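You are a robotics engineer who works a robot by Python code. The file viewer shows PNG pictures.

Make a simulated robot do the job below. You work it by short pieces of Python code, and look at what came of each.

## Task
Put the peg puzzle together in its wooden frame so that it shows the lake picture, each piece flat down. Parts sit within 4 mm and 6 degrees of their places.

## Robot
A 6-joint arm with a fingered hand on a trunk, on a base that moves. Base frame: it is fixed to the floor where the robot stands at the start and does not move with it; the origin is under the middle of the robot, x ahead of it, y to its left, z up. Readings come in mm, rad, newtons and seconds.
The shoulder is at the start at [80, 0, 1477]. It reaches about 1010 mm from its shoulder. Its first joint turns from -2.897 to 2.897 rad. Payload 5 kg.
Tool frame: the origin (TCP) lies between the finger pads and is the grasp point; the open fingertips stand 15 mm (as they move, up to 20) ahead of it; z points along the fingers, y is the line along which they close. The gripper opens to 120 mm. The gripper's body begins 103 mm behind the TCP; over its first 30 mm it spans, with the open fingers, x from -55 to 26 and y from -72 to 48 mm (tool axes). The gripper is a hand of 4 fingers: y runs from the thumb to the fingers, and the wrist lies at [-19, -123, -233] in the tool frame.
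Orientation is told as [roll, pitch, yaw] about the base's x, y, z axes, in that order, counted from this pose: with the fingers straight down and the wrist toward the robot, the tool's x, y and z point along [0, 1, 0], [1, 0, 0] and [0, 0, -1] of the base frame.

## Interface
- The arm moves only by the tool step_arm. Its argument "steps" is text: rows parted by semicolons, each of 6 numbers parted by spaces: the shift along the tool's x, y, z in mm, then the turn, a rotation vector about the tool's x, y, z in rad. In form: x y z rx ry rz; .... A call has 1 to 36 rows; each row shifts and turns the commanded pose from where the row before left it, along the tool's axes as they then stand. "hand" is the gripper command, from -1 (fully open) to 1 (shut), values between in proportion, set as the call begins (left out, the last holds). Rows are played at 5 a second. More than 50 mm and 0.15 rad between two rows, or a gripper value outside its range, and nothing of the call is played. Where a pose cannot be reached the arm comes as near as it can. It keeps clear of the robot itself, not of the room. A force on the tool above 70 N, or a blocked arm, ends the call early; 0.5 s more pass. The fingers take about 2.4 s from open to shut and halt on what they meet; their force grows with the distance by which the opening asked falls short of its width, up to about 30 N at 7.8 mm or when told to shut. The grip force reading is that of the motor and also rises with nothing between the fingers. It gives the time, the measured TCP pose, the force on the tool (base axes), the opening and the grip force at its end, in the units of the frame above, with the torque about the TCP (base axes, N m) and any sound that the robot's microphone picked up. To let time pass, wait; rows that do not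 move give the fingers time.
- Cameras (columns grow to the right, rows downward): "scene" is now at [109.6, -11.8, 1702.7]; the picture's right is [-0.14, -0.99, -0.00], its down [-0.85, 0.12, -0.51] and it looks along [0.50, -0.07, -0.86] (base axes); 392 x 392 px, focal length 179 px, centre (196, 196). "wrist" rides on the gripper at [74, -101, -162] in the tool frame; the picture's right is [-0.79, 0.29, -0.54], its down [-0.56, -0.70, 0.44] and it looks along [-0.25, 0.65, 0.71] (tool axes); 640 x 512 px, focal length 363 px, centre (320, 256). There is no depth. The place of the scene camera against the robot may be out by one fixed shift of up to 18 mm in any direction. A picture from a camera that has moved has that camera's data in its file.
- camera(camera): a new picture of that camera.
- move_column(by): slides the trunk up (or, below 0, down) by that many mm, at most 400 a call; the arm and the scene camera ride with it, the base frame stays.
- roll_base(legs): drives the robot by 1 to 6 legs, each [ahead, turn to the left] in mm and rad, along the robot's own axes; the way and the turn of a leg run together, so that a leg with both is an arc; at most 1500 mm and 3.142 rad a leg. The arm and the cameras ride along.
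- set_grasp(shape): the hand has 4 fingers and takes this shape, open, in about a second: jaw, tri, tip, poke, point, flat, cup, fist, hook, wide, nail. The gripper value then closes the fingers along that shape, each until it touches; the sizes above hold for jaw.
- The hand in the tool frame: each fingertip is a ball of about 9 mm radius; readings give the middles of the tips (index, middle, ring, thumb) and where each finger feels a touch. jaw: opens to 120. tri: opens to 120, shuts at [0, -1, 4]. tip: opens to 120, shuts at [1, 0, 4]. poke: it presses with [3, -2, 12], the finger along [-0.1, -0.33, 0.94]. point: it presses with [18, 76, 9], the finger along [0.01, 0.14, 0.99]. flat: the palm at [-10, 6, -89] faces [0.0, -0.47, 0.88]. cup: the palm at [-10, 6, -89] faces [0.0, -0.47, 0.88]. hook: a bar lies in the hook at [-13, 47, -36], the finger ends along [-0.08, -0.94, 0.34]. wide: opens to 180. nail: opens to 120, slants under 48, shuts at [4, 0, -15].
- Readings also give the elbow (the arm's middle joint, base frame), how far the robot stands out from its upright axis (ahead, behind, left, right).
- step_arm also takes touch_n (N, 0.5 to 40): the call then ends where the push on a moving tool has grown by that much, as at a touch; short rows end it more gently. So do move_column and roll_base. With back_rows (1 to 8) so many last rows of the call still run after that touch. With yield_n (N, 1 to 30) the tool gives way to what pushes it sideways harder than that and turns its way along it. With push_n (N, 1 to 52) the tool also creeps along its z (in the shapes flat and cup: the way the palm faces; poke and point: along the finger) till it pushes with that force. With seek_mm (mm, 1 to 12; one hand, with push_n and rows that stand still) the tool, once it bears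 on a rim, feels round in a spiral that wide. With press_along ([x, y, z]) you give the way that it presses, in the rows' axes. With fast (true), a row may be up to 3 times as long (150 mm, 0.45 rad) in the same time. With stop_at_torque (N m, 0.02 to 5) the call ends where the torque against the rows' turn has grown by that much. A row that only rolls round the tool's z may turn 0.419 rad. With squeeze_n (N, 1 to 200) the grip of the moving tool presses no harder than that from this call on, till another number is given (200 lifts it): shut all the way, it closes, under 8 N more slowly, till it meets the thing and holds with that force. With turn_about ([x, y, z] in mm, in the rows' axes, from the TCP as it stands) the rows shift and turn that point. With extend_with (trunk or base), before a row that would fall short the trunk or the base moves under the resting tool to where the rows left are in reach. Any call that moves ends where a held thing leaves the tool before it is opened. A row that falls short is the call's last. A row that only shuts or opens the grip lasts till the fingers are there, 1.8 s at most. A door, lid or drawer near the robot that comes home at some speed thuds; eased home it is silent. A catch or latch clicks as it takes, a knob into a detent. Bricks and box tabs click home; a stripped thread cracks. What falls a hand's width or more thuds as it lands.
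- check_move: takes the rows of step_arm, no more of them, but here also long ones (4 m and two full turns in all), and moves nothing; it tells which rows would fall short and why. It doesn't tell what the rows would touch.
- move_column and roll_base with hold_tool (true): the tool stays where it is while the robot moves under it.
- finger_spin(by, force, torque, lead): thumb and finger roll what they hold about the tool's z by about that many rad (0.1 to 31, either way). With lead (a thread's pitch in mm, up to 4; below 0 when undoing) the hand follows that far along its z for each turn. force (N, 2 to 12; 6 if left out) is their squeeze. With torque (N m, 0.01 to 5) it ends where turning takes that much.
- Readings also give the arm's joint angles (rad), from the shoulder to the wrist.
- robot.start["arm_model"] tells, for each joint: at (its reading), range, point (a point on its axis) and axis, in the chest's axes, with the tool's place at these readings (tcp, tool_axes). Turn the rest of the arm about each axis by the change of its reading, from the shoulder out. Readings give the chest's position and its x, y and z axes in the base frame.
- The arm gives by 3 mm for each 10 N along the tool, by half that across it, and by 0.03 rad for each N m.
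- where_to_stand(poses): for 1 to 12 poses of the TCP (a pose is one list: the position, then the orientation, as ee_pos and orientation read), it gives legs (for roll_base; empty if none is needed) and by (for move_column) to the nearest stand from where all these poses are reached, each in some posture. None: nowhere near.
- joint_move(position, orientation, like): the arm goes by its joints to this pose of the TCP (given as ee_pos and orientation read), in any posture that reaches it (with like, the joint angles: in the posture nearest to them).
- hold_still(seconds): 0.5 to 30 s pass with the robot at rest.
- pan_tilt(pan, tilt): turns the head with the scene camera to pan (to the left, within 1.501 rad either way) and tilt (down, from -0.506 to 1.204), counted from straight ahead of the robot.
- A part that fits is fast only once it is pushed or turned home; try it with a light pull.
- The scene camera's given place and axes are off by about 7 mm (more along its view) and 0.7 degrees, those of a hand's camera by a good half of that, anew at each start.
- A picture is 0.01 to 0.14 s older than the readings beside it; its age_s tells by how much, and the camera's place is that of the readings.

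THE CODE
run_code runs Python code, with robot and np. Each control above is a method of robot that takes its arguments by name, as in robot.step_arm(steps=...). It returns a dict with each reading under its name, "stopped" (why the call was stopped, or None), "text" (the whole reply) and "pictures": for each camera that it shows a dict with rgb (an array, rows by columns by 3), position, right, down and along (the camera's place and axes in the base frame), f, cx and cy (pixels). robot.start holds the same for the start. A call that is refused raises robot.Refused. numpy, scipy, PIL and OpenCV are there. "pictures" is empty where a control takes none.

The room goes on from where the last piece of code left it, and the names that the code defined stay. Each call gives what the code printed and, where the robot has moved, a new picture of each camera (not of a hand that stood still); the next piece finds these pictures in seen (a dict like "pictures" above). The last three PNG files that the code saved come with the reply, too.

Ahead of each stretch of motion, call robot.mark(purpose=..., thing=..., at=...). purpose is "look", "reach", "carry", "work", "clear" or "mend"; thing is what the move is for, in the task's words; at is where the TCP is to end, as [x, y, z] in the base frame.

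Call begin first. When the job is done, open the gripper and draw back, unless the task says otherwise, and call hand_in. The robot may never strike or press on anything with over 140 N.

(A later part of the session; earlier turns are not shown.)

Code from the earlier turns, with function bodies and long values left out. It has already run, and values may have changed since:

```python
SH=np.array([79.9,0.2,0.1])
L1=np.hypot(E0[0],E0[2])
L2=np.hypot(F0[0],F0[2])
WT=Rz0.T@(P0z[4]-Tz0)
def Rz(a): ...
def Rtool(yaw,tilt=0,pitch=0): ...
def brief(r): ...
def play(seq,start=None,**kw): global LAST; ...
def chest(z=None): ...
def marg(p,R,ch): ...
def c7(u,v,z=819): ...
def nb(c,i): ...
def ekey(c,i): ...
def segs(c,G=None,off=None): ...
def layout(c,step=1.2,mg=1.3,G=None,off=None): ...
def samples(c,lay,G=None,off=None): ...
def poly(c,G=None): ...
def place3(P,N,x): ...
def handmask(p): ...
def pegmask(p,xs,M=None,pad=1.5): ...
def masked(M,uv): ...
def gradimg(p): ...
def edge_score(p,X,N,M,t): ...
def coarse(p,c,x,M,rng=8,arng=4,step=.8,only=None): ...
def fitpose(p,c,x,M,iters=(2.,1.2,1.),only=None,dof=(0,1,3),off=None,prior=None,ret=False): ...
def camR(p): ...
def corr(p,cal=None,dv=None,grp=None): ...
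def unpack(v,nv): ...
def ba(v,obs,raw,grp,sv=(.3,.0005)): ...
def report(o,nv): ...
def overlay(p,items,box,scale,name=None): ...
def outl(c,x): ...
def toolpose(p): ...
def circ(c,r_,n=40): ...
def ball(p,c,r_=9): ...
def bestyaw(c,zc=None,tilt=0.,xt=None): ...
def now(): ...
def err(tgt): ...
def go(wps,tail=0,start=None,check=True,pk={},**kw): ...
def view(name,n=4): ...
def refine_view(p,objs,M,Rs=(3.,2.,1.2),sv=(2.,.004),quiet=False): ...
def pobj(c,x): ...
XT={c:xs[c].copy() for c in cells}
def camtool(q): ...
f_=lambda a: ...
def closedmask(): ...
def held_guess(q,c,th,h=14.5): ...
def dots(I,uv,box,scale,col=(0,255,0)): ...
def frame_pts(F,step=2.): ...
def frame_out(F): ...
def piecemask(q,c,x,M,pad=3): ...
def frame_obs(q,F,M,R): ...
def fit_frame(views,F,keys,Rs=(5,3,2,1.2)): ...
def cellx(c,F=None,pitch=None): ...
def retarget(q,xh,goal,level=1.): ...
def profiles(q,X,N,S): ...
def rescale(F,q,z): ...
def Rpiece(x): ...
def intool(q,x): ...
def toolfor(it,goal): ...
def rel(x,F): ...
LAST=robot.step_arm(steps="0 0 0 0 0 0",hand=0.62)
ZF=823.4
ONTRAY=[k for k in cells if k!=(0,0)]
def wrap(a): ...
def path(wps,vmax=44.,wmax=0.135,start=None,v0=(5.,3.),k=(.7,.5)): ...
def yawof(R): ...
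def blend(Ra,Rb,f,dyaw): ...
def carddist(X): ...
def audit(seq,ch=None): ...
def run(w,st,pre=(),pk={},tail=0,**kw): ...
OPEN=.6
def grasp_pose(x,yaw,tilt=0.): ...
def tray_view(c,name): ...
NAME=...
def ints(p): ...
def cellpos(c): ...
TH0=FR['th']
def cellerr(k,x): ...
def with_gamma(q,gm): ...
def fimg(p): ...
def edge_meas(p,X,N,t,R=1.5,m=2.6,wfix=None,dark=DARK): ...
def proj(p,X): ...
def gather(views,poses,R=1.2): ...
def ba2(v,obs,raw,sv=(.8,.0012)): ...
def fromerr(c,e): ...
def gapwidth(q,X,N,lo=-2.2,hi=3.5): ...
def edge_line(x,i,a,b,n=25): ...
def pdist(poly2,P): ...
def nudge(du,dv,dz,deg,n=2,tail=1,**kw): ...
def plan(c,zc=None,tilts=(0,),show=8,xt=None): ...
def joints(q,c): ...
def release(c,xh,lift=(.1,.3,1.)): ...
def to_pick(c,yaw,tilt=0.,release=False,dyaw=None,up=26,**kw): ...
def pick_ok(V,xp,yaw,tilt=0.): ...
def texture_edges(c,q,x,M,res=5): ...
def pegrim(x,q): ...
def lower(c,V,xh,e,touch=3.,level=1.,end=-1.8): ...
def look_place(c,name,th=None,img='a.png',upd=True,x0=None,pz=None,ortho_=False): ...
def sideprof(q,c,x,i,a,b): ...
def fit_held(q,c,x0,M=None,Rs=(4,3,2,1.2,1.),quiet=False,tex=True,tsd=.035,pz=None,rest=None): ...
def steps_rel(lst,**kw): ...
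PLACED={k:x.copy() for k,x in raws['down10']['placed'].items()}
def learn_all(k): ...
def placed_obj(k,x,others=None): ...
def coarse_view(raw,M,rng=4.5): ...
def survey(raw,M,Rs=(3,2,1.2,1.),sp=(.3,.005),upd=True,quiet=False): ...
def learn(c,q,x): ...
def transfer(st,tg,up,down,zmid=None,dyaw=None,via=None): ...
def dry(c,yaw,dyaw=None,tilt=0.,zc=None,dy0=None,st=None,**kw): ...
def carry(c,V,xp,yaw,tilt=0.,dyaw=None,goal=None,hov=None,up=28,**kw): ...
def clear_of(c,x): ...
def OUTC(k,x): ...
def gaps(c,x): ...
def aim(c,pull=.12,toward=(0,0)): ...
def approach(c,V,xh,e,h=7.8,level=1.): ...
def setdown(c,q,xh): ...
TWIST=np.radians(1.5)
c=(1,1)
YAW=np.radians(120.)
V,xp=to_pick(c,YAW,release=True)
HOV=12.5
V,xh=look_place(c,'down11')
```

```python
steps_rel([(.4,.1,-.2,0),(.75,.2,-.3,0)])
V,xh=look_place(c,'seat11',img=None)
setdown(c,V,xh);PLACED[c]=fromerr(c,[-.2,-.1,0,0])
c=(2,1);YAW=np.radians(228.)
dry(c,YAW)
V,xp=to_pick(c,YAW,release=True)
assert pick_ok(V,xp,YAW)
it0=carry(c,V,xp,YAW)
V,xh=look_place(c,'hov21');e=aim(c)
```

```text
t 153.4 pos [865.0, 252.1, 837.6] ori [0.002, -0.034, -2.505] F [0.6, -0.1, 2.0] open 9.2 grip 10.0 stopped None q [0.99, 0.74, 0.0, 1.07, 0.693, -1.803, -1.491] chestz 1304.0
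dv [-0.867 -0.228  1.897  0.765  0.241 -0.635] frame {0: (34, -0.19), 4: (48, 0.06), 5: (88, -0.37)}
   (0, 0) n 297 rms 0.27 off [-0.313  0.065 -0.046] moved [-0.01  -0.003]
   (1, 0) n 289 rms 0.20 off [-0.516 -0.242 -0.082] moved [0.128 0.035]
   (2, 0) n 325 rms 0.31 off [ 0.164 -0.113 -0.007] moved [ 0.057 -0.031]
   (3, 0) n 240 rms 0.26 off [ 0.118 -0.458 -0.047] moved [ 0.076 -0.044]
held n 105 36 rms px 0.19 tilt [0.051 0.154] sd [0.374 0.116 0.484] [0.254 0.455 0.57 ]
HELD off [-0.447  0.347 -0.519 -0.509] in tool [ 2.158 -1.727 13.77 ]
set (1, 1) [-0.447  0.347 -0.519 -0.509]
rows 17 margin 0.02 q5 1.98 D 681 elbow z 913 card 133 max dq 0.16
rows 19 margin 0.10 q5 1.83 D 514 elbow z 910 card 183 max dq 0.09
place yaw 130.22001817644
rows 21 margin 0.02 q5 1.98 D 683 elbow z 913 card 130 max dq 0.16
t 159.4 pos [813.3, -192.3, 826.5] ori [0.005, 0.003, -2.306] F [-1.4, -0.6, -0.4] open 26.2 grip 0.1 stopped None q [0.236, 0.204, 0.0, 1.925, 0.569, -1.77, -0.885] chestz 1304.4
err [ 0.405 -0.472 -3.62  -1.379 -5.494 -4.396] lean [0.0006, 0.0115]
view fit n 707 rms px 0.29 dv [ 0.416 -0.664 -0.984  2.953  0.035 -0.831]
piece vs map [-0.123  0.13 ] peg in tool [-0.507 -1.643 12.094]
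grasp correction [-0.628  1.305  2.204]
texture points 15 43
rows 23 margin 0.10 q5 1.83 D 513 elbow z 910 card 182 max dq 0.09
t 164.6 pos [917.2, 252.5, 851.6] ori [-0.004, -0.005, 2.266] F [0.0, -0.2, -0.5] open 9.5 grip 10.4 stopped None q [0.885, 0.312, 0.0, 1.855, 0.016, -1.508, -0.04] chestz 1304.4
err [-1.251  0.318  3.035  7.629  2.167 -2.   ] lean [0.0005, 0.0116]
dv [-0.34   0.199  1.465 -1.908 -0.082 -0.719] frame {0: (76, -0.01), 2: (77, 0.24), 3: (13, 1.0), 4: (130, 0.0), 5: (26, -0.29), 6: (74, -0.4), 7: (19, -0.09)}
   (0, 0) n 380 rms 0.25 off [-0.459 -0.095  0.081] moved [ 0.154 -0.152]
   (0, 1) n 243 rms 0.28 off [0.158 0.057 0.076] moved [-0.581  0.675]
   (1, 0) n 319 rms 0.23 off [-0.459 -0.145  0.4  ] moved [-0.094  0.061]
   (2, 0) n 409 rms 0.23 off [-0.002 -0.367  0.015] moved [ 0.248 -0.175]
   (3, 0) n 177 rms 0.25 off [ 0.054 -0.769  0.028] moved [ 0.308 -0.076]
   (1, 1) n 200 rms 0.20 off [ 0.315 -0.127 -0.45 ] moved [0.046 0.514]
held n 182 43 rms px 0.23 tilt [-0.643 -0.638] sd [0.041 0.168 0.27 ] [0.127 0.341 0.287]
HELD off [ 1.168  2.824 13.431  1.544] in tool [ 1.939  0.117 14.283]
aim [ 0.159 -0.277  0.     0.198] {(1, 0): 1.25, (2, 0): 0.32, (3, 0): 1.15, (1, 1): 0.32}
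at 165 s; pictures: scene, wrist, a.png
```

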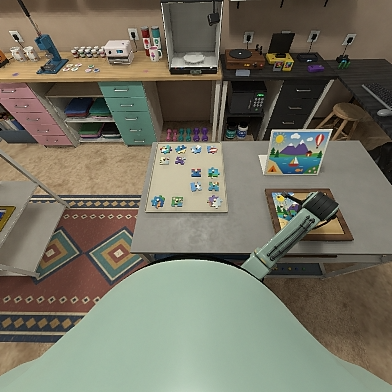

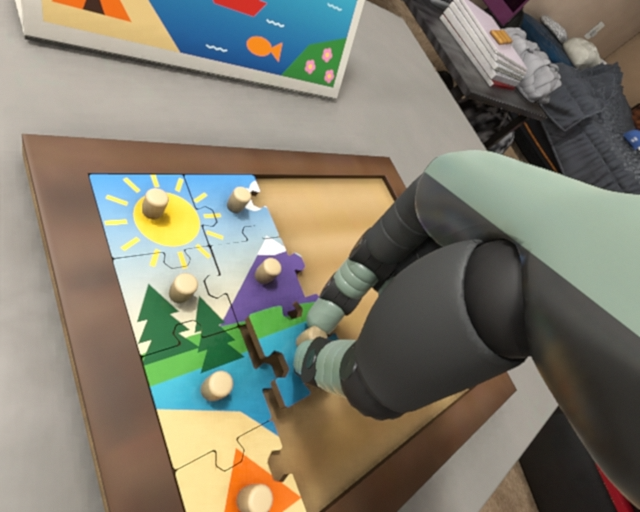

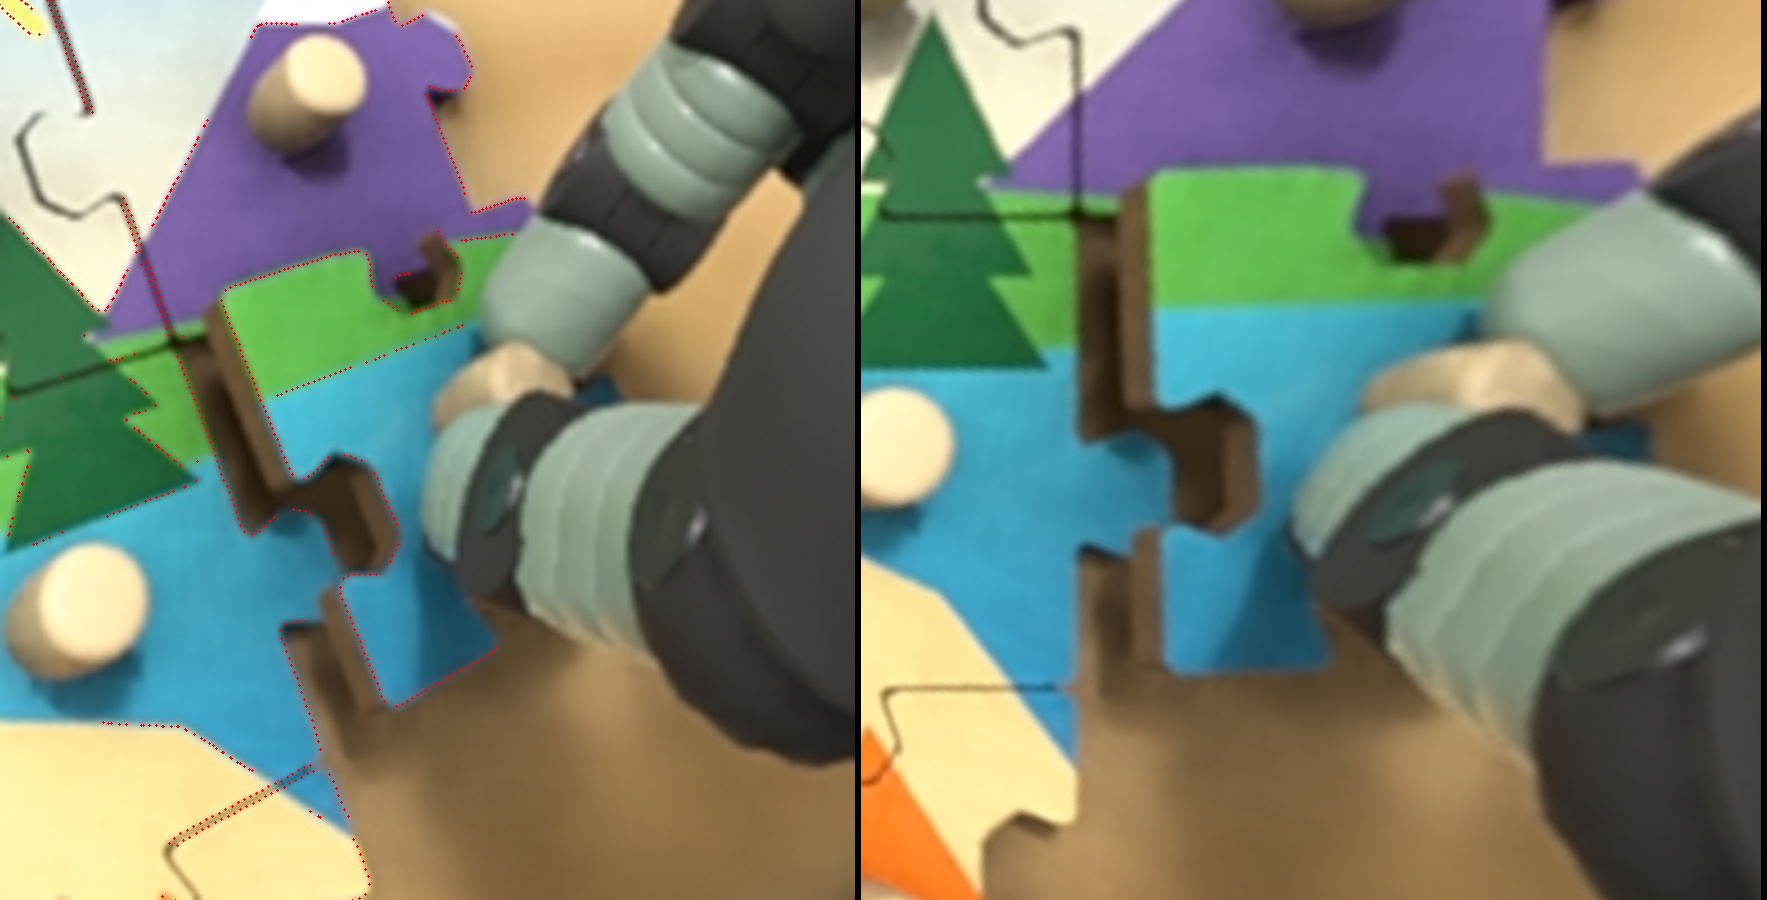

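```python
approach(c,V,xh,e); V,xh=look_place(c,'low21'); e=aim(c); print(e)
```

```text
t 165.6 pos [919.0, 251.0, 845.5] ori [-0.001, -0.016, 2.25] F [-0.7, 0.0, 0.1] open 9.5 grip 9.8 stopped None q [0.885, 0.293, 0.0, 1.861, 0.007, -1.484, -0.024] chestz 1304.4
dv [ 0.806  0.356  0.259  0.312 -1.608 -0.849] frame {0: (76, -0.04), 2: (68, 0.07), 3: (15, 0.7), 4: (130, 0.08), 5: (5, -0.31), 6: (77, -0.16), 7: (19, 0.26)}
   (0, 0) n 407 rms 0.22 off [-0.515 -0.054  0.046] moved [-0.044 -0.054]
   (0, 1) n 247 rms 0.22 off [0.228 0.009 0.035] moved [0.051 0.068]
   (1, 0) n 359 rms 0.18 off [-0.497 -0.143  0.429] moved [-0.003 -0.038]
   (2, 0) n 382 rms 0.24 off [-0.065 -0.452  0.023] moved [ 0.082 -0.066]
   (3, 0) n 190 rms 0.28 off [ 0.034 -0.928  0.032] moved [ 0.158 -0.026]
   (1, 1) n 190 rms 0.20 off [ 0.444 -0.073 -0.623] moved [-0.049  0.131]
held n 175 43 rms px 0.26 tilt [-0.314  0.114] sd [0.046 0.167 0.264] [0.15  0.344 0.314]
HELD off [0.137 0.581 7.733 0.804] in tool [ 1.972  0.112 14.298]
aim [ 0.216 -0.335  0.     0.254] {(1, 0): 1.36, (2, 0): 0.29, (3, 0): 1.27, (1, 1): 0.28}
[ 0.216 -0.335  0.     0.254]
at 166 s; pictures: scene, wrist, a.png
```

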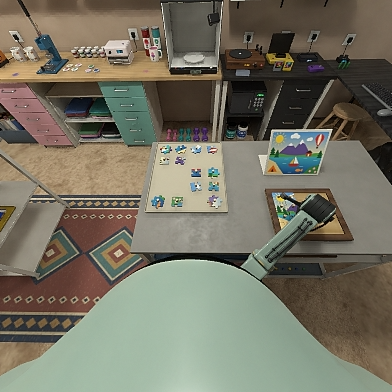

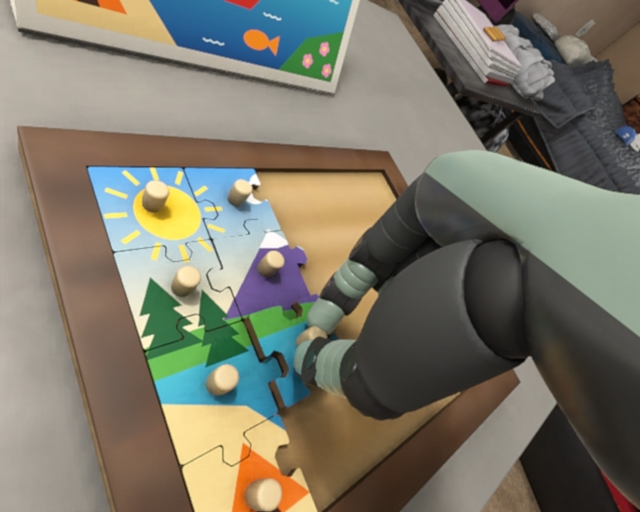

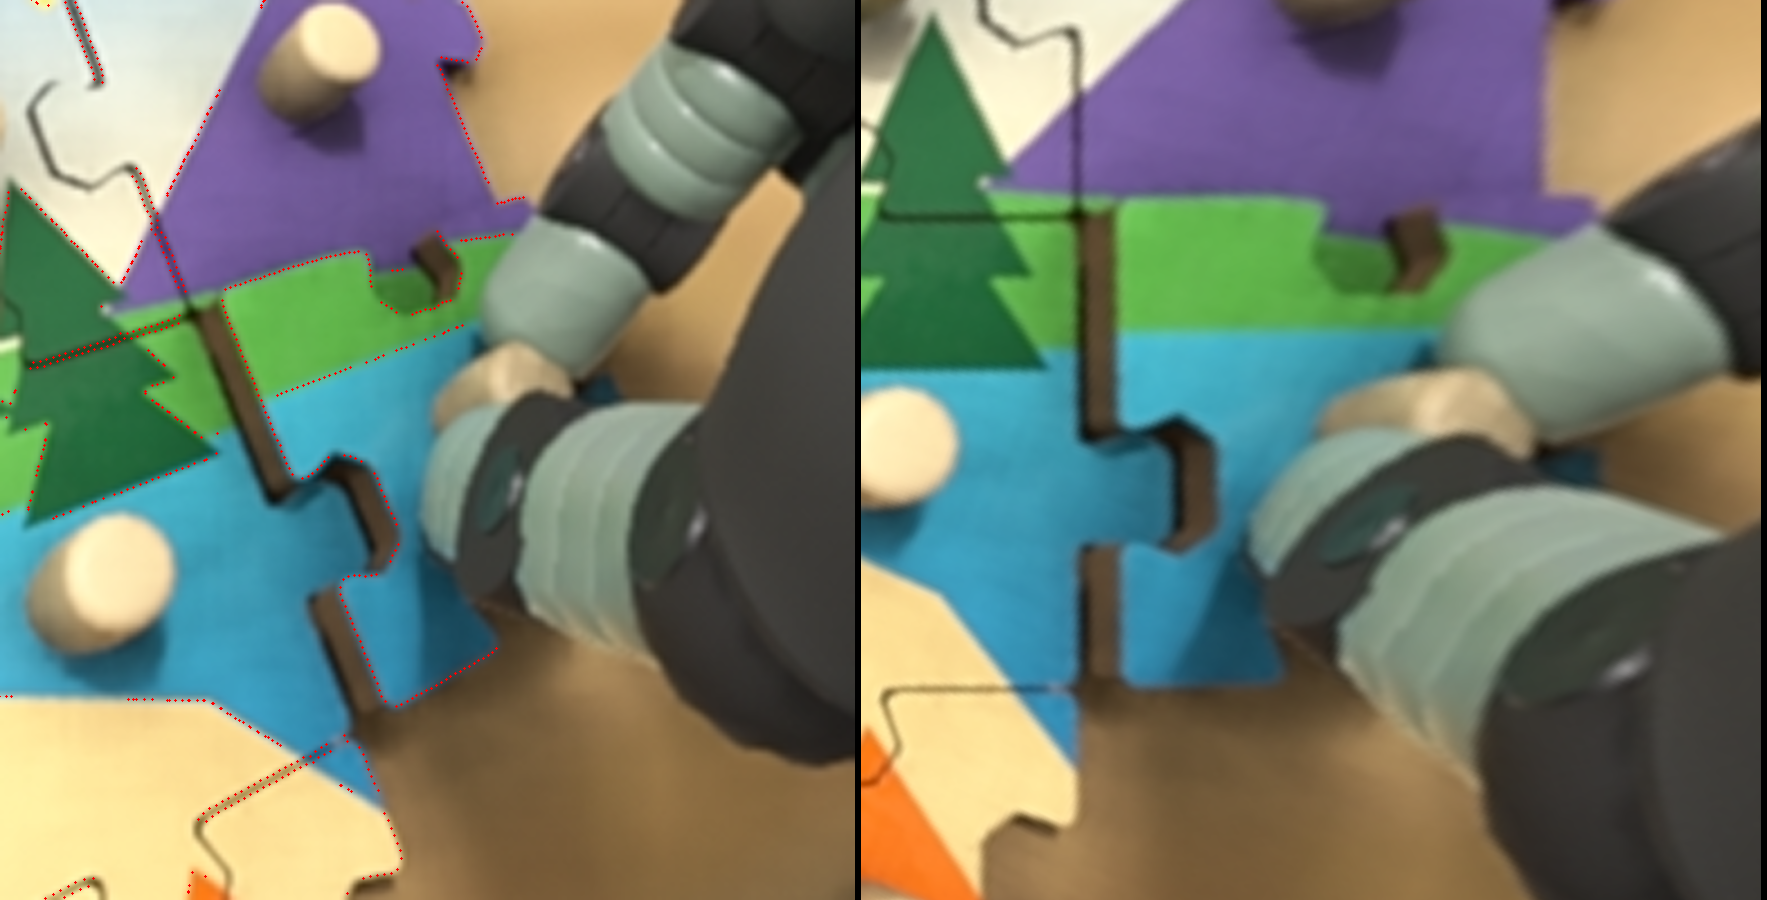

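```python
lower(c,V,xh,e,level=0); V,xh=look_place(c,'down21')
```

```text
t 167.4 pos [921.0, 250.1, 836.5] ori [0.001, -0.019, 2.235] F [0.2, -0.7, 1.4] open 9.6 grip 10.5 stopped None q [0.885, 0.283, 0.0, 1.85, 0.0, -1.459, -0.012] chestz 1304.4
of 8 rows
dv [ 0.486  0.169  0.294 -0.12   0.579 -2.975] frame {0: (76, -0.1), 2: (63, -0.05), 3: (17, 0.66), 4: (130, 0.07), 5: (15, -0.27), 6: (77, 0.01), 7: (19, 0.27)}
   (0, 0) n 408 rms 0.25 off [-0.529 -0.033  0.089] moved [-0.022 -0.013]
   (0, 1) n 254 rms 0.22 off [0.27  0.051 0.142] moved [-0.041  0.044]
   (1, 0) n 357 rms 0.18 off [-0.51  -0.154  0.445] moved [ 0.01  -0.013]
   (2, 0) n 354 rms 0.27 off [-0.13  -0.497 -0.123] moved [ 0.043 -0.067]
   (3, 0) n 191 rms 0.31 off [ 0.06  -1.035  0.065] moved [0.108 0.022]
   (1, 1) n 201 rms 0.21 off [ 0.476 -0.097 -0.71 ] moved [0.025 0.031]
held n 49 46 rms px 0.21 tilt [ 2.716 -0.121] sd [0.089 0.564 0.49 ] [0.323 1.444 1.301]
HELD off [-0.586 -0.685 -0.216  0.225] in tool [ 2.658 -0.582 14.017]
at 167 s; pictures: scene, wrist, a.png
```

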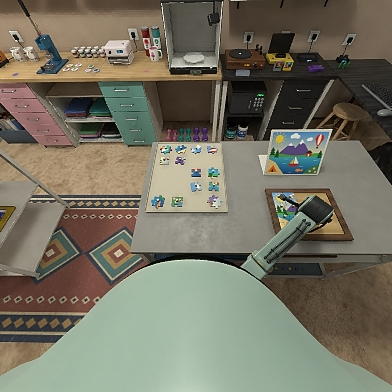

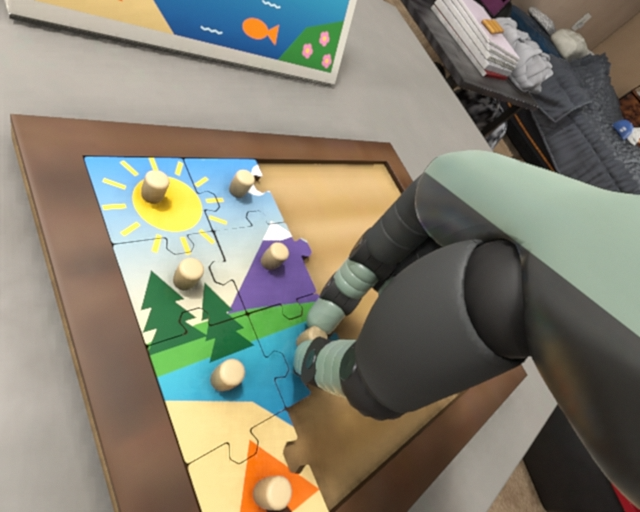

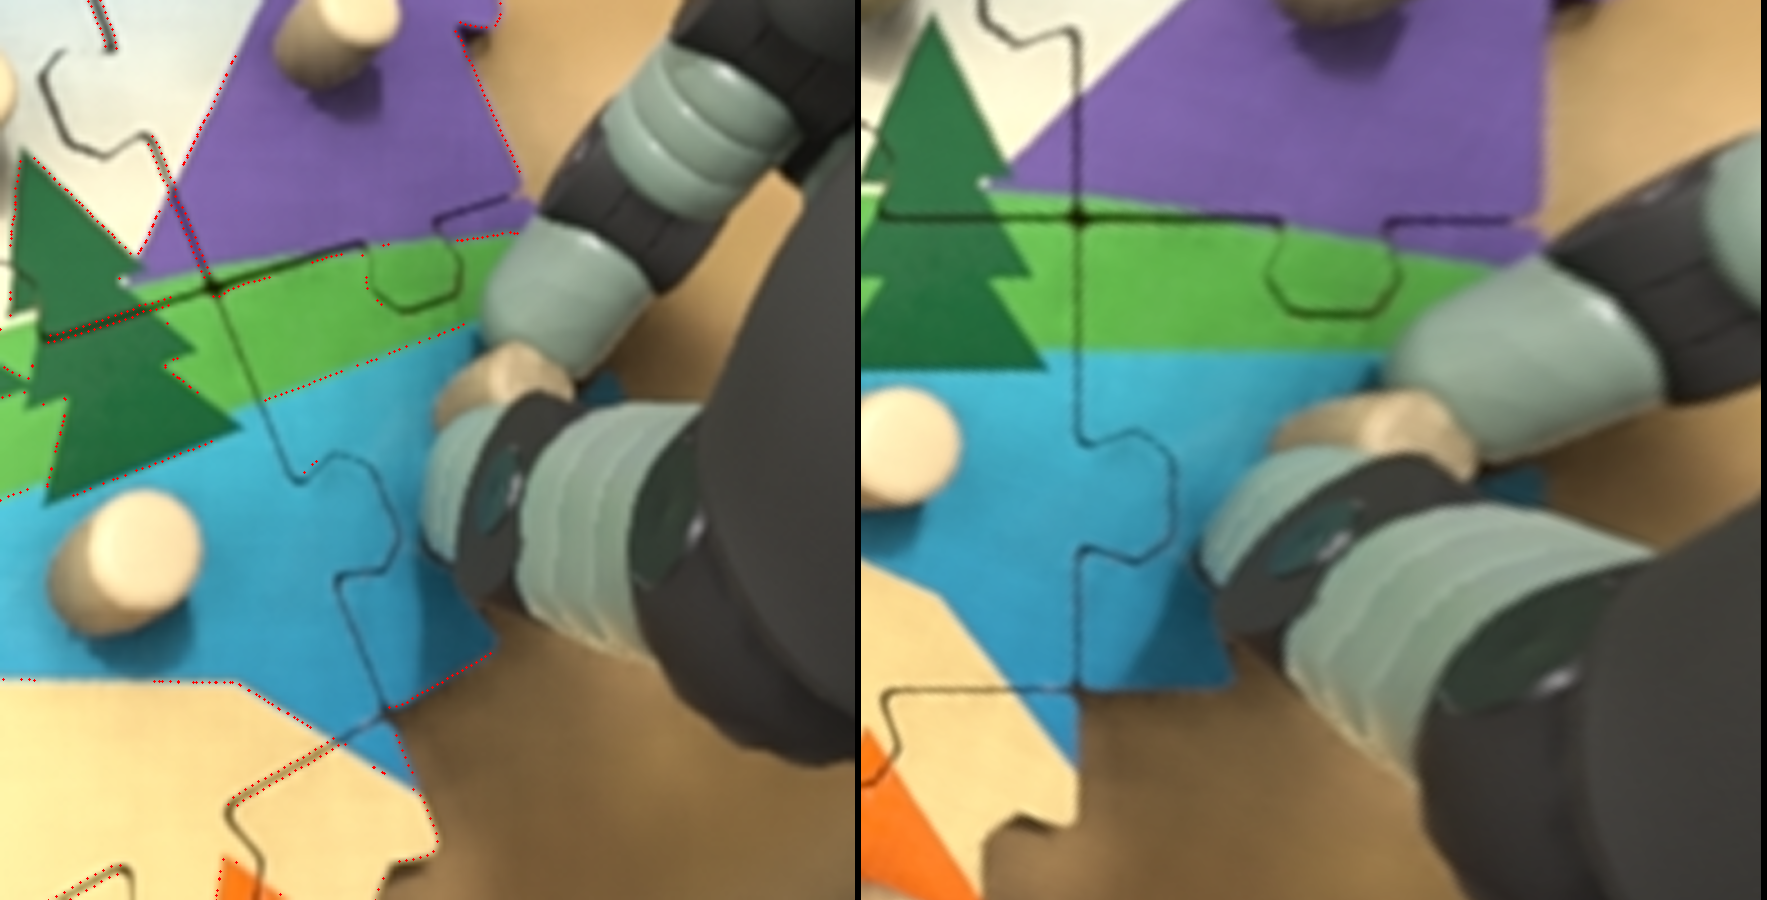

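```python
import inspect
setdown(c,V,xh)
print(PLACED[c], cellerr(c,PLACED[c]))
for k in sorted(ONTRAY): print(k,NAME[k],np.round(XT[k][:3],1),np.round(np.degrees(XT[k][3]),1),np.round(cellx(k)[:3],1),np.round(np.degrees(cellx(k)[3]),1))
```

```text
set (2, 1) [-0.586 -0.685 -0.216  0.225]
[919.837 248.763 823.4     1.537] [-0.586 -0.685  0.     0.225]
(0, 2) cloud and peak piece [ 455.5 -178.   814.6] -10.3 [817.2 305.2 823.2] 87.9
(0, 3) sky piece with small cloud [ 726.  -188.2  814.6] 188.1 [819.1 357.2 823.2] 87.9
(0, 4) balloon piece [458.9 -87.9 814.6] 185.6 [821.1 409.2 823.2] 87.9
(1, 2) middle mountain piece [ 542.2 -271.3  814.6] -12.1 [869.2 303.3 823.2] 87.9
(1, 3) mountain and roof piece [ 819.6 -101.4  814.6] 3.0 [871.1 355.3 823.2] 87.9
(1, 4) balloon basket piece [ 538.9 -361.5  814.6] -0.6 [873.1 407.2 823.2] 87.9
(2, 2) sail piece [ 448.6 -358.3  814.6] -7.4 [921.1 301.3 823.2] 87.9
(2, 3) lake and hut piece [729.3 -98.2 814.6] 81.0 [923.1 353.3 823.2] 87.9
(2, 4) right shore piece [639.1 -94.7 814.6] -96.3 [925.  405.3 823.2] 87.9
(3, 1) beach and water piece [ 452.4 -267.9  814.6] 165.8 [971.1 247.4 823.2] 87.9
(3, 2) boat hull piece [ 635.7 -184.8  814.6] 88.4 [973.1 299.4 823.2] 87.9
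(3, 3) fish piece [ 809.2 -372.3  814.6] 169.4 [975.  351.4 823.2] 87.9
(3, 4) flowers piece [ 812.7 -281.9  814.6] -93.7 [977.  403.3 823.2] 87.9
at 167 s; pictures: none, as the robot has not moved
```

```python
print(SH,L1,L2,WT)
def rng(m,Y,th=.06):
    ok=m>th
    if not ok.any(): return '-(%.2f)'%m.max()
    s=[];i=0
    while i<len(Y):
        if ok[i]:
            j=i
            while j+1<len(Y) and ok[j+1]: j+=1
            s.append('%d-%d'%(round(np.degrees(Y[i])),round(np.degrees(Y[j]))));i=j
        i+=1
    return ','.join(s)
Y=np.radians(np.arange(0,360,2.))
for k in sorted(ONTRAY):
    x=XT[k];print(k,'rot %.0f'%np.degrees(wrap(TH0-x[3]-TWIST)))
    for zc in (1100,1130,1160,1190,1220,1260,1304,1340):
        ch=chest(zc)
        a=np.minimum(marg(np.r_[x[:2],829],Rtool(Y,0),ch),marg(np.r_[x[:2],850],Rtool(Y,0),ch));b=np.minimum(marg(cellpos(k),Rtool(Y,0),ch),marg(cellpos(k)+[0,0,32],Rtool(Y,0),ch))
        print('   ',zc,'pick',rng(a,Y).ljust(24),'place',rng(b,Y))
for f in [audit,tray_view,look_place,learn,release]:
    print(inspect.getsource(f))
```

```text
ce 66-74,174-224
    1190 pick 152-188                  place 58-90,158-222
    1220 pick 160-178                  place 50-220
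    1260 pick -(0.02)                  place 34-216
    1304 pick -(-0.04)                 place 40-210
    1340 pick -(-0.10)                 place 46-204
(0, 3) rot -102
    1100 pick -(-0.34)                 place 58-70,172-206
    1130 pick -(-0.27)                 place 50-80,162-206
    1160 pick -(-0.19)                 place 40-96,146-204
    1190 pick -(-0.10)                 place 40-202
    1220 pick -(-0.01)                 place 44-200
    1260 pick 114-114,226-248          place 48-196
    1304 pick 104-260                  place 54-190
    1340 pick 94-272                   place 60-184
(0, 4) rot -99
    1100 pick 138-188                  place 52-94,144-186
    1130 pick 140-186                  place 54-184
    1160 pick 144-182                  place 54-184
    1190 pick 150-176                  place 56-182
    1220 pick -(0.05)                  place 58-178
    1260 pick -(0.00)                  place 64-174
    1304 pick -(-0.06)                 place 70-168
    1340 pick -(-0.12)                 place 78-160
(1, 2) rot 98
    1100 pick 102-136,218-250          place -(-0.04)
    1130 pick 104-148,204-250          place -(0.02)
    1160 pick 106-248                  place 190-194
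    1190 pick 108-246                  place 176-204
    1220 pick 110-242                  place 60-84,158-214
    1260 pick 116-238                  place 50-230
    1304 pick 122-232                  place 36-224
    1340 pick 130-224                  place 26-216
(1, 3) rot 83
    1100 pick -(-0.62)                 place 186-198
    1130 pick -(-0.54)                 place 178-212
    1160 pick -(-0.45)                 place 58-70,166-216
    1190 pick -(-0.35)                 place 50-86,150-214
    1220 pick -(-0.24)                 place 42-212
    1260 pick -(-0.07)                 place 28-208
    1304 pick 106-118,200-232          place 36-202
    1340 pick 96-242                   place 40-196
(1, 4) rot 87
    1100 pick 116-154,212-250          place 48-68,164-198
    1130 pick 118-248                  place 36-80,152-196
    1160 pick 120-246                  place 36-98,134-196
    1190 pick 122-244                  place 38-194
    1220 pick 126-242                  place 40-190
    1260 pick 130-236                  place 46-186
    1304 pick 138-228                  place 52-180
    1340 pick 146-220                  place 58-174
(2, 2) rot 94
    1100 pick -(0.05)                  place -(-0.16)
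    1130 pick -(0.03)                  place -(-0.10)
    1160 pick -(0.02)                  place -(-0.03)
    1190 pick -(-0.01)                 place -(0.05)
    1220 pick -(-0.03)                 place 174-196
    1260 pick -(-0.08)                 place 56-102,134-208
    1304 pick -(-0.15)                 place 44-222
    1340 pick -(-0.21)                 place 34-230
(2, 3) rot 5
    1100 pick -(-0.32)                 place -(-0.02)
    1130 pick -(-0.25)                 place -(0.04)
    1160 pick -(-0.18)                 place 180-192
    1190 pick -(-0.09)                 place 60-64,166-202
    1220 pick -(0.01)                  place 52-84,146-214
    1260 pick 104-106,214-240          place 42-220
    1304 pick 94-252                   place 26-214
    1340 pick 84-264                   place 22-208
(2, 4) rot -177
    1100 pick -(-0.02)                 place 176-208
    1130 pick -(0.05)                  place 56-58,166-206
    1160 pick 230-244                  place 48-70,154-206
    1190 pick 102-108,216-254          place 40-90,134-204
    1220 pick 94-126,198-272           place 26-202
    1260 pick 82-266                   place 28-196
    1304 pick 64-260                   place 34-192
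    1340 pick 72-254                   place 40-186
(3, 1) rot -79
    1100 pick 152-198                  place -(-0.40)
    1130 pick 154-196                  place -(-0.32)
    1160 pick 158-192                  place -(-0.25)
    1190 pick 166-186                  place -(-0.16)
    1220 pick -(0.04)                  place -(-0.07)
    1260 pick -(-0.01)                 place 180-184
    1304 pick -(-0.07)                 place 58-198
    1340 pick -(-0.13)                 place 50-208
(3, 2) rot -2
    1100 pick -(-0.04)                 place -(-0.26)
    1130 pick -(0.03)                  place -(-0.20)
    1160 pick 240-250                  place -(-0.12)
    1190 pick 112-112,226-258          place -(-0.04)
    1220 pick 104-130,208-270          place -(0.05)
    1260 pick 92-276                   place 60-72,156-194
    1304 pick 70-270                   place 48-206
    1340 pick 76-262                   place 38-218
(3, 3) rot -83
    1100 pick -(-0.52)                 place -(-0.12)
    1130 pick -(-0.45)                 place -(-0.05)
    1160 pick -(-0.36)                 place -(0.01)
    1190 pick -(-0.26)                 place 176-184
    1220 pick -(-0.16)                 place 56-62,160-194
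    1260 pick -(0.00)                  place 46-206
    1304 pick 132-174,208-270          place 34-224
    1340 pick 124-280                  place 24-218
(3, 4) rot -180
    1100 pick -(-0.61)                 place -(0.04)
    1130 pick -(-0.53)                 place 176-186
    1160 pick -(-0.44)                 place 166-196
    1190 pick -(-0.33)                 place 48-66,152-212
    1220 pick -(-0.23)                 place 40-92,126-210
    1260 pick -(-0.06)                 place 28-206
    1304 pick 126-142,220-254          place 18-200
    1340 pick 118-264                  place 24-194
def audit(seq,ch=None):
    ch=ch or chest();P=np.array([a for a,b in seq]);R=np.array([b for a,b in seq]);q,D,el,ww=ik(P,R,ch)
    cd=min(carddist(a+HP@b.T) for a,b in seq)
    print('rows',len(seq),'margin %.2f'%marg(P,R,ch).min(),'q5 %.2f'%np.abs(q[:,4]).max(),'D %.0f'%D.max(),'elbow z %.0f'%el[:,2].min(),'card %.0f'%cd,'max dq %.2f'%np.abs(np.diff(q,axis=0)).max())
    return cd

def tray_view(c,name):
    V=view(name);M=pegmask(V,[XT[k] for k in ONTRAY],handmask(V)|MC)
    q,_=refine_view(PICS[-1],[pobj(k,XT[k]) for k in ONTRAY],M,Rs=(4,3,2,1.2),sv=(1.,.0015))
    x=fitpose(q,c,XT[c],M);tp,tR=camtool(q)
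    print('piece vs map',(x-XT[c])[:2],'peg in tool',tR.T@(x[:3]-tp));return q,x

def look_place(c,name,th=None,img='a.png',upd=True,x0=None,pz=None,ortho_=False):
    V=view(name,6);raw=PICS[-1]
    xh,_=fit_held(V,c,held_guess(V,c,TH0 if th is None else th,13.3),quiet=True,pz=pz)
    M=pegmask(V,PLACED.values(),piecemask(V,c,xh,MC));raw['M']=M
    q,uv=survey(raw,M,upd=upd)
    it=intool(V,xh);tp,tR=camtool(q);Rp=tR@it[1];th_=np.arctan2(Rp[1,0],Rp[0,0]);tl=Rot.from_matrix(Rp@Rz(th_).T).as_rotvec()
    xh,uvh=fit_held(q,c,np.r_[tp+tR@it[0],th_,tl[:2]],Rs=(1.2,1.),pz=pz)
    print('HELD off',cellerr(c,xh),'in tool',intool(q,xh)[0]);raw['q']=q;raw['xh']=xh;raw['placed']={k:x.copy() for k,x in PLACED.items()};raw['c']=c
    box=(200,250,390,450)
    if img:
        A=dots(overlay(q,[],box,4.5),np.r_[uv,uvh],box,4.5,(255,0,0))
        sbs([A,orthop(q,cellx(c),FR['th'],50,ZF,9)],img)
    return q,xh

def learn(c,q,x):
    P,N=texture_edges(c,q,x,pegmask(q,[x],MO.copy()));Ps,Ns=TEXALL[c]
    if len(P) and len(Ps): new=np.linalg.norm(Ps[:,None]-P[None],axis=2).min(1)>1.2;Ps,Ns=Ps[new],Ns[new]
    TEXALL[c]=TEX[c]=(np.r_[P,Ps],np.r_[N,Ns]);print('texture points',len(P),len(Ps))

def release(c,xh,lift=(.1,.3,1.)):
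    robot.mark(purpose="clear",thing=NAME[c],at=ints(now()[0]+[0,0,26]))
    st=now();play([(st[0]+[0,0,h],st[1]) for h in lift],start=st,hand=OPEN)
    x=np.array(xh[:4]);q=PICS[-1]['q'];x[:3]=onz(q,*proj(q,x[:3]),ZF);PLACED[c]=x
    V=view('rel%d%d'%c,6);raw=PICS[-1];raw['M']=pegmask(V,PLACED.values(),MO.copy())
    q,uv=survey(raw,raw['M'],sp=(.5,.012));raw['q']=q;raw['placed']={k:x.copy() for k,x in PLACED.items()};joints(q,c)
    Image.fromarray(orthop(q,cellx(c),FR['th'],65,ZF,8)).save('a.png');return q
at 167 s; pictures: none, as the robot has not moved
```

```python
print(SH,L1,L2,WT)
def far_wps(st,c,yaw,zc,dyaw=None,hov=24,**kw):
    ch=chest();dz=zc-ch[0][2];tg=grasp_pose(XT[c],yaw);hv=(tg[0]+[0,0,hov]-ch[1][:,2]*dz,tg[1])
    kw.setdefault('zmid',st[0][2]+26+22)
    return transfer(st,hv,26,0,dyaw=dyaw,**kw),dz,tg
def to_far(c,yaw,zc,dyaw=None,**kw):
    global LAST
    st=now();w,dz,tg=far_wps(st,c,yaw,zc,dyaw,**kw);robot.mark(purpose="reach",thing=NAME[c],at=ints(tg[0]))
    pre=[(st[0]+[0,0,h],st[1]) for h in(.05,.1,.3,.8)]
    run(w,st,pre=pre,hand=OPEN)
    LAST=robot.move_column(by=float(dz));brief(LAST);print('lean',LAST['chest axes'][2][:2])
    return tray_view(c,'far%d%d'%c)
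def descend(c,V,xp,yaw):
    st=camtool(V);g=grasp_pose(xp,yaw);mid=(np.r_[g[0][:2],g[0][2]+.55*(st[0][2]-g[0][2])],g[1])
    run([mid,g],st,hand=OPEN);return tray_view(c,'pick%d%d'%c)
def far_carry_wps(g,x,c,ch,dz,dyaw=None,**kw):
    it=(g[1].T@(x[:3]-g[0])-[0,0,.7],g[1].T@Rz(x[3]+TWIST));gx=cellx(c);gx[2]=ZF+HOV;tg=toolfor(it,gx)
    s=(g[0]+ch[1][:,2]*dz,g[1]);kw.setdefault('zmid',tg[0][2]+18+20)
    return transfer(s,tg,0,18,dyaw=dyaw,**kw),s,tg
def carry_far(c,V,xp,yaw,zc,dyaw=None,**kw):
    global LAST
    learn(c,V,xp);st=camtool(V);g=grasp_pose(xp,yaw);ch=chest();dz=zc-ch[0][2]
    w,s,tg=far_carry_wps(g,xp,c,ch,dz,dyaw,**kw)
    robot.mark(purpose="carry",thing=NAME[c],at=ints(tg[0]-[0,0,HOV]))
    play([g]*4+[(g[0]+[0,0,h],g[1]) for h in(2,6)],start=st,hand=1,squeeze_n=10)
    assert 7<LAST['opening']<14,LAST['opening']
    LAST=robot.move_column(by=float(dz));brief(LAST)
    if c in ONTRAY: ONTRAY.remove(c)
    run(w,now(),pk=dict(wmax=.146))
def dry_far(c,yaw,zlow,zhigh=None,x=None,dyaw=None,kw1={},kw2={}):
    st=now();w,dz,tg=far_wps(st,c,yaw,zlow,**kw1);audit(path(w,start=st))
    print('at pick',end=' ');audit([tg,(tg[0]+[0,0,24],tg[1])],chest(zlow))
    zh=zhigh or chest()[0][2];w,s,t2=far_carry_wps(tg,XT[c] if x is None else x,c,chest(zlow),zh-zlow,dyaw,**kw2);audit(path(w,start=s,wmax=.146),chest(zh));print('place yaw',np.degrees(yawof(t2[1])))
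print([k for k in LAST if k not in('pictures','text')])
print(LAST['text'])
for y in (176,180,184): dry_far((3,1),np.radians(y),1180)
```

```text
[79.9  0.2  0.1] 408.93566987427283 342.1089607573902 [ -19.445 -122.939 -232.976]
['stopped', 'time', 'ee_pos', 'orientation', 'ft_force', 'moment', 'opening', 'grip_force', 'shape', 'fingertips', 'touch', 'joint angles', 'elbow', "joints allow a turn about the tool's z of", 'trunk travel left (down, up)', 'robot x, y, heading', 'stands out', 'chest position', 'chest axes', 'head pan, tilt']
time: 167.4
ee_pos: [921.0, 250.1, 836.5]
orientation: [0.001, -0.019, 2.235]
ft_force: [0.2, -0.7, 1.4]
moment: [-0.01, -0.02, -0.01]
opening: 9.6
grip_force: 10.5
shape: tip
fingertips: [[2.9, 12.0, 4.2], [-11.0, -2.6, -69.2], [-32.9, -5.1, -78.2], [1.4, -12.1, 2.8]]
touch: [[1.7, 5.9, 5.1], -, -, [1.3, -5.3, 2.5]]
joint angles: [0.885, 0.283, 0.0, 1.85, 0.0, -1.459, -0.012]
elbow: [1200.2, -92.0, 924.3]
joints allow a turn about the tool's z of: [1.571, -1.92]
trunk travel left (down, up): [-582.0, 258.0]
robot x, y, heading: [1372.3, -217.3, 3.117]
stands out: [516.0, 296.0, 338.0, 519.0]
chest position: [1374.3, -200.5, 1304.4]
chest axes: [[-0.9995, 0.0315, 0.0003], [-0.0315, -0.9994, 0.0116], [0.0006, 0.0116, 0.9999]]
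head pan, tilt: [0.0, 1.0]
rows 23 margin 0.09 q5 1.64 D 727 elbow z 919 card 140 max dq 0.18
at pick rows 2 margin 0.08 q5 1.19 D 731 elbow z 1030 card 359 max dq 0.05
rows 23 margin 0.11 q5 1.75 D 725 elbow z 914 card 166 max dq 0.21
place yaw 96.57824192723966
rows 23 margin 0.09 q5 1.64 D 728 elbow z 919 card 138 max dq 0.18
at pick rows 2 margin 0.07 q5 1.18 D 731 elbow z 1031 card 350 max dq 0.05
rows 23 margin 0.11 q5 1.73 D 725 elbow z 913 card 165 max dq 0.21
place yaw 100.57824192723967
rows 23 margin 0.09 q5 1.64 D 729 elbow z 919 card 137 max dq 0.18
at pick rows 2 margin 0.07 q5 1.17 D 732 elbow z 1034 card 342 max dq 0.05
rows 23 margin 0.10 q5 1.71 D 726 elbow z 913 card 162 max dq 0.21
place yaw 104.57824192723967
at 167 s; pictures: none, as the robot has not moved
```

```python
c=(3,1);YAW=np.radians(180)
V,xp=to_far(c,YAW,1180)
print(camtool(V)[0]-grasp_pose(xp,YAW)[0])
```

```text
rows 27 margin 0.09 q5 1.64 D 728 elbow z 919 card 138 max dq 0.18
t 174.1 pos [452.5, -266.0, 974.4] ori [-0.005, 0.003, -3.139] F [-0.1, 0.6, -0.4] open 26.1 grip 0.1 stopped None q [-0.098, 1.112, 0.0, 0.71, -0.056, -1.182, 0.063] chestz 1304.3
err [ 3.197 -0.722 -4.375  4.508 -3.279  1.976] lean [0.0005, 0.0115]
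t 176.2 pos [452.6, -266.0, 851.5] ori [-0.005, 0.002, -3.139] F [0.1, 0.2, -0.1] open 26.1 grip 0.0 stopped None q [-0.096, 1.114, 0.0, 0.717, -0.054, -1.187, 0.059] chestz 1178.5
lean [0.0008, 0.0116]
view fit n 567 rms px 0.34 dv [-0.313  0.699 -0.919  1.224 -3.239 -1.057]
piece vs map [-0.34  -0.021] peg in tool [ 1.635  1.001 36.278]
[ 2.132  0.645 21.981]
at 176 s; pictures: scene, wrist
```

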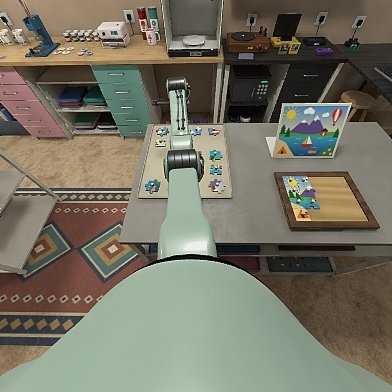

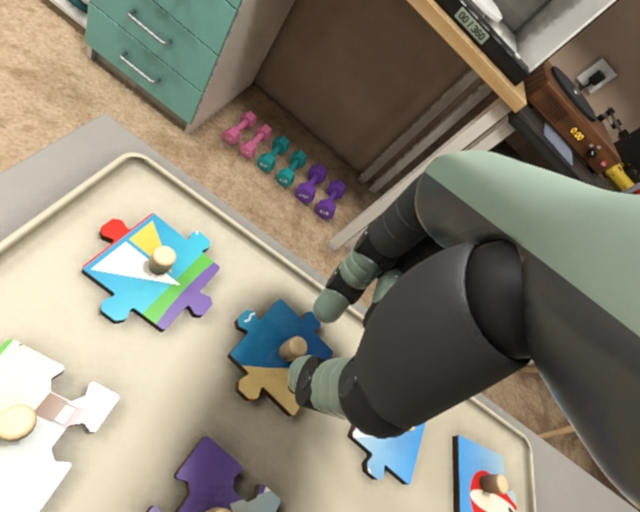

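```python
V,xp=descend(c,V,xp,YAW);print(pick_ok(V,xp,YAW))
```

```text
rows 4 margin 0.07 q5 1.17 D 731 elbow z 1031 card 350 max dq 0.02
t 177.4 pos [449.4, -267.4, 827.7] ori [-0.005, 0.003, -3.139] F [-0.8, 0.5, 0.4] open 26.1 grip 0.0 stopped None q [-0.096, 1.11, 0.0, 0.656, -0.058, -1.126, 0.065] chestz 1178.5
err [-0.862  0.464 -1.327  4.185 -1.497  3.199] lean [0.0005, 0.0116]
view fit n 525 rms px 0.31 dv [-0.498  0.213 -1.105  2.071  0.172  1.768]
piece vs map [-0.394 -0.01 ] peg in tool [ 0.597 -1.234 13.487]
grasp correction [0.126 0.341 0.811]
True
at 177 s; pictures: scene, wrist
```

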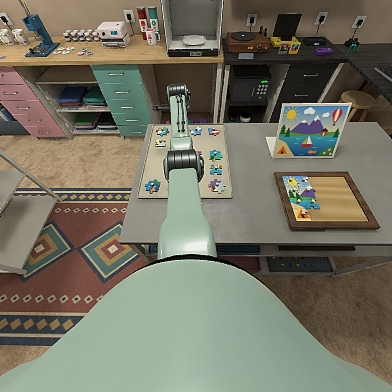

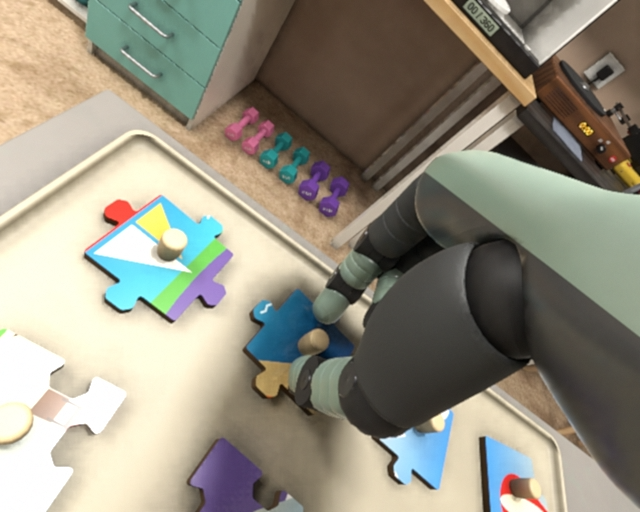

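```python
carry_far(c,V,xp,YAW,1304)
V,xh=look_place(c,'hov31');e=aim(c)
```

```text
texture points 25 27
t 179.0 pos [449.7, -266.7, 833.5] ori [0.002, 0.003, 3.139] F [-0.6, -0.4, 1.1] open 10.3 grip 10.1 stopped None q [-0.094, 1.114, 0.0, 0.67, -0.052, -1.14, 0.07] chestz 1178.4
t 181.0 pos [450.1, -267.0, 959.3] ori [0.002, 0.003, 3.139] F [-0.3, 0.5, 0.1] open 9.0 grip 9.9 stopped None q [-0.096, 1.115, 0.0, 0.665, -0.052, -1.14, 0.072] chestz 1302.9
rows 24 margin 0.10 q5 1.73 D 725 elbow z 912 card 164 max dq 0.21
t 186.1 pos [973.5, 247.6, 852.3] ori [-0.005, -0.002, 1.752] F [-0.8, 0.1, -0.7] open 8.3 grip 10.3 stopped None q [0.836, 0.248, 0.0, 1.957, -0.316, -1.613, 0.408] chestz 1303.3
err [ 3.243 -0.054  1.817  2.719 -4.599 -2.874] lean [0.0005, 0.0117]
dv [-0.896  0.044 -0.566  2.254 -0.805 -1.749] frame {0: (75, -0.34), 3: (92, 0.25), 4: (90, 0.2), 5: (23, -0.13), 6: (25, 0.09), 7: (86, 0.55)}
   (0, 0) n 136 rms 0.37 off [-0.588 -0.15   0.192] moved [ 0.115 -0.064]
   (0, 1) n 278 rms 0.21 off [0.31  0.063 0.076] moved [-0.01  0.04]
   (1, 0) n 324 rms 0.22 off [-0.555 -0.11   0.431] moved [-0.046 -0.044]
   (2, 0) n 415 rms 0.27 off [-0.199 -0.494 -0.117] moved [-0.006 -0.069]
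   (3, 0) n 334 rms 0.32 off [-0.078 -1.005  0.057] moved [-0.035 -0.136]
   (1, 1) n 267 rms 0.20 off [ 0.539 -0.233 -0.589] moved [0.138 0.058]
   (2, 1) n 217 rms 0.23 off [ 0.144 -1.209 -0.412] moved [0.551 0.71 ]
held n 197 25 rms px 0.24 tilt [-4.283 -1.328] sd [0.074 0.12  0.183] [0.118 0.152 0.243]
HELD off [-0.442 -2.593 14.223 -3.547] in tool [ 0.597 -1.191 13.664]
aim [-0.083 -0.751  0.    -0.124] {'wall': -0.06, (2, 0): 0.99, (3, 0): 0.09, (2, 1): -0.08}
at 186 s; pictures: scene, wrist, a.png
```

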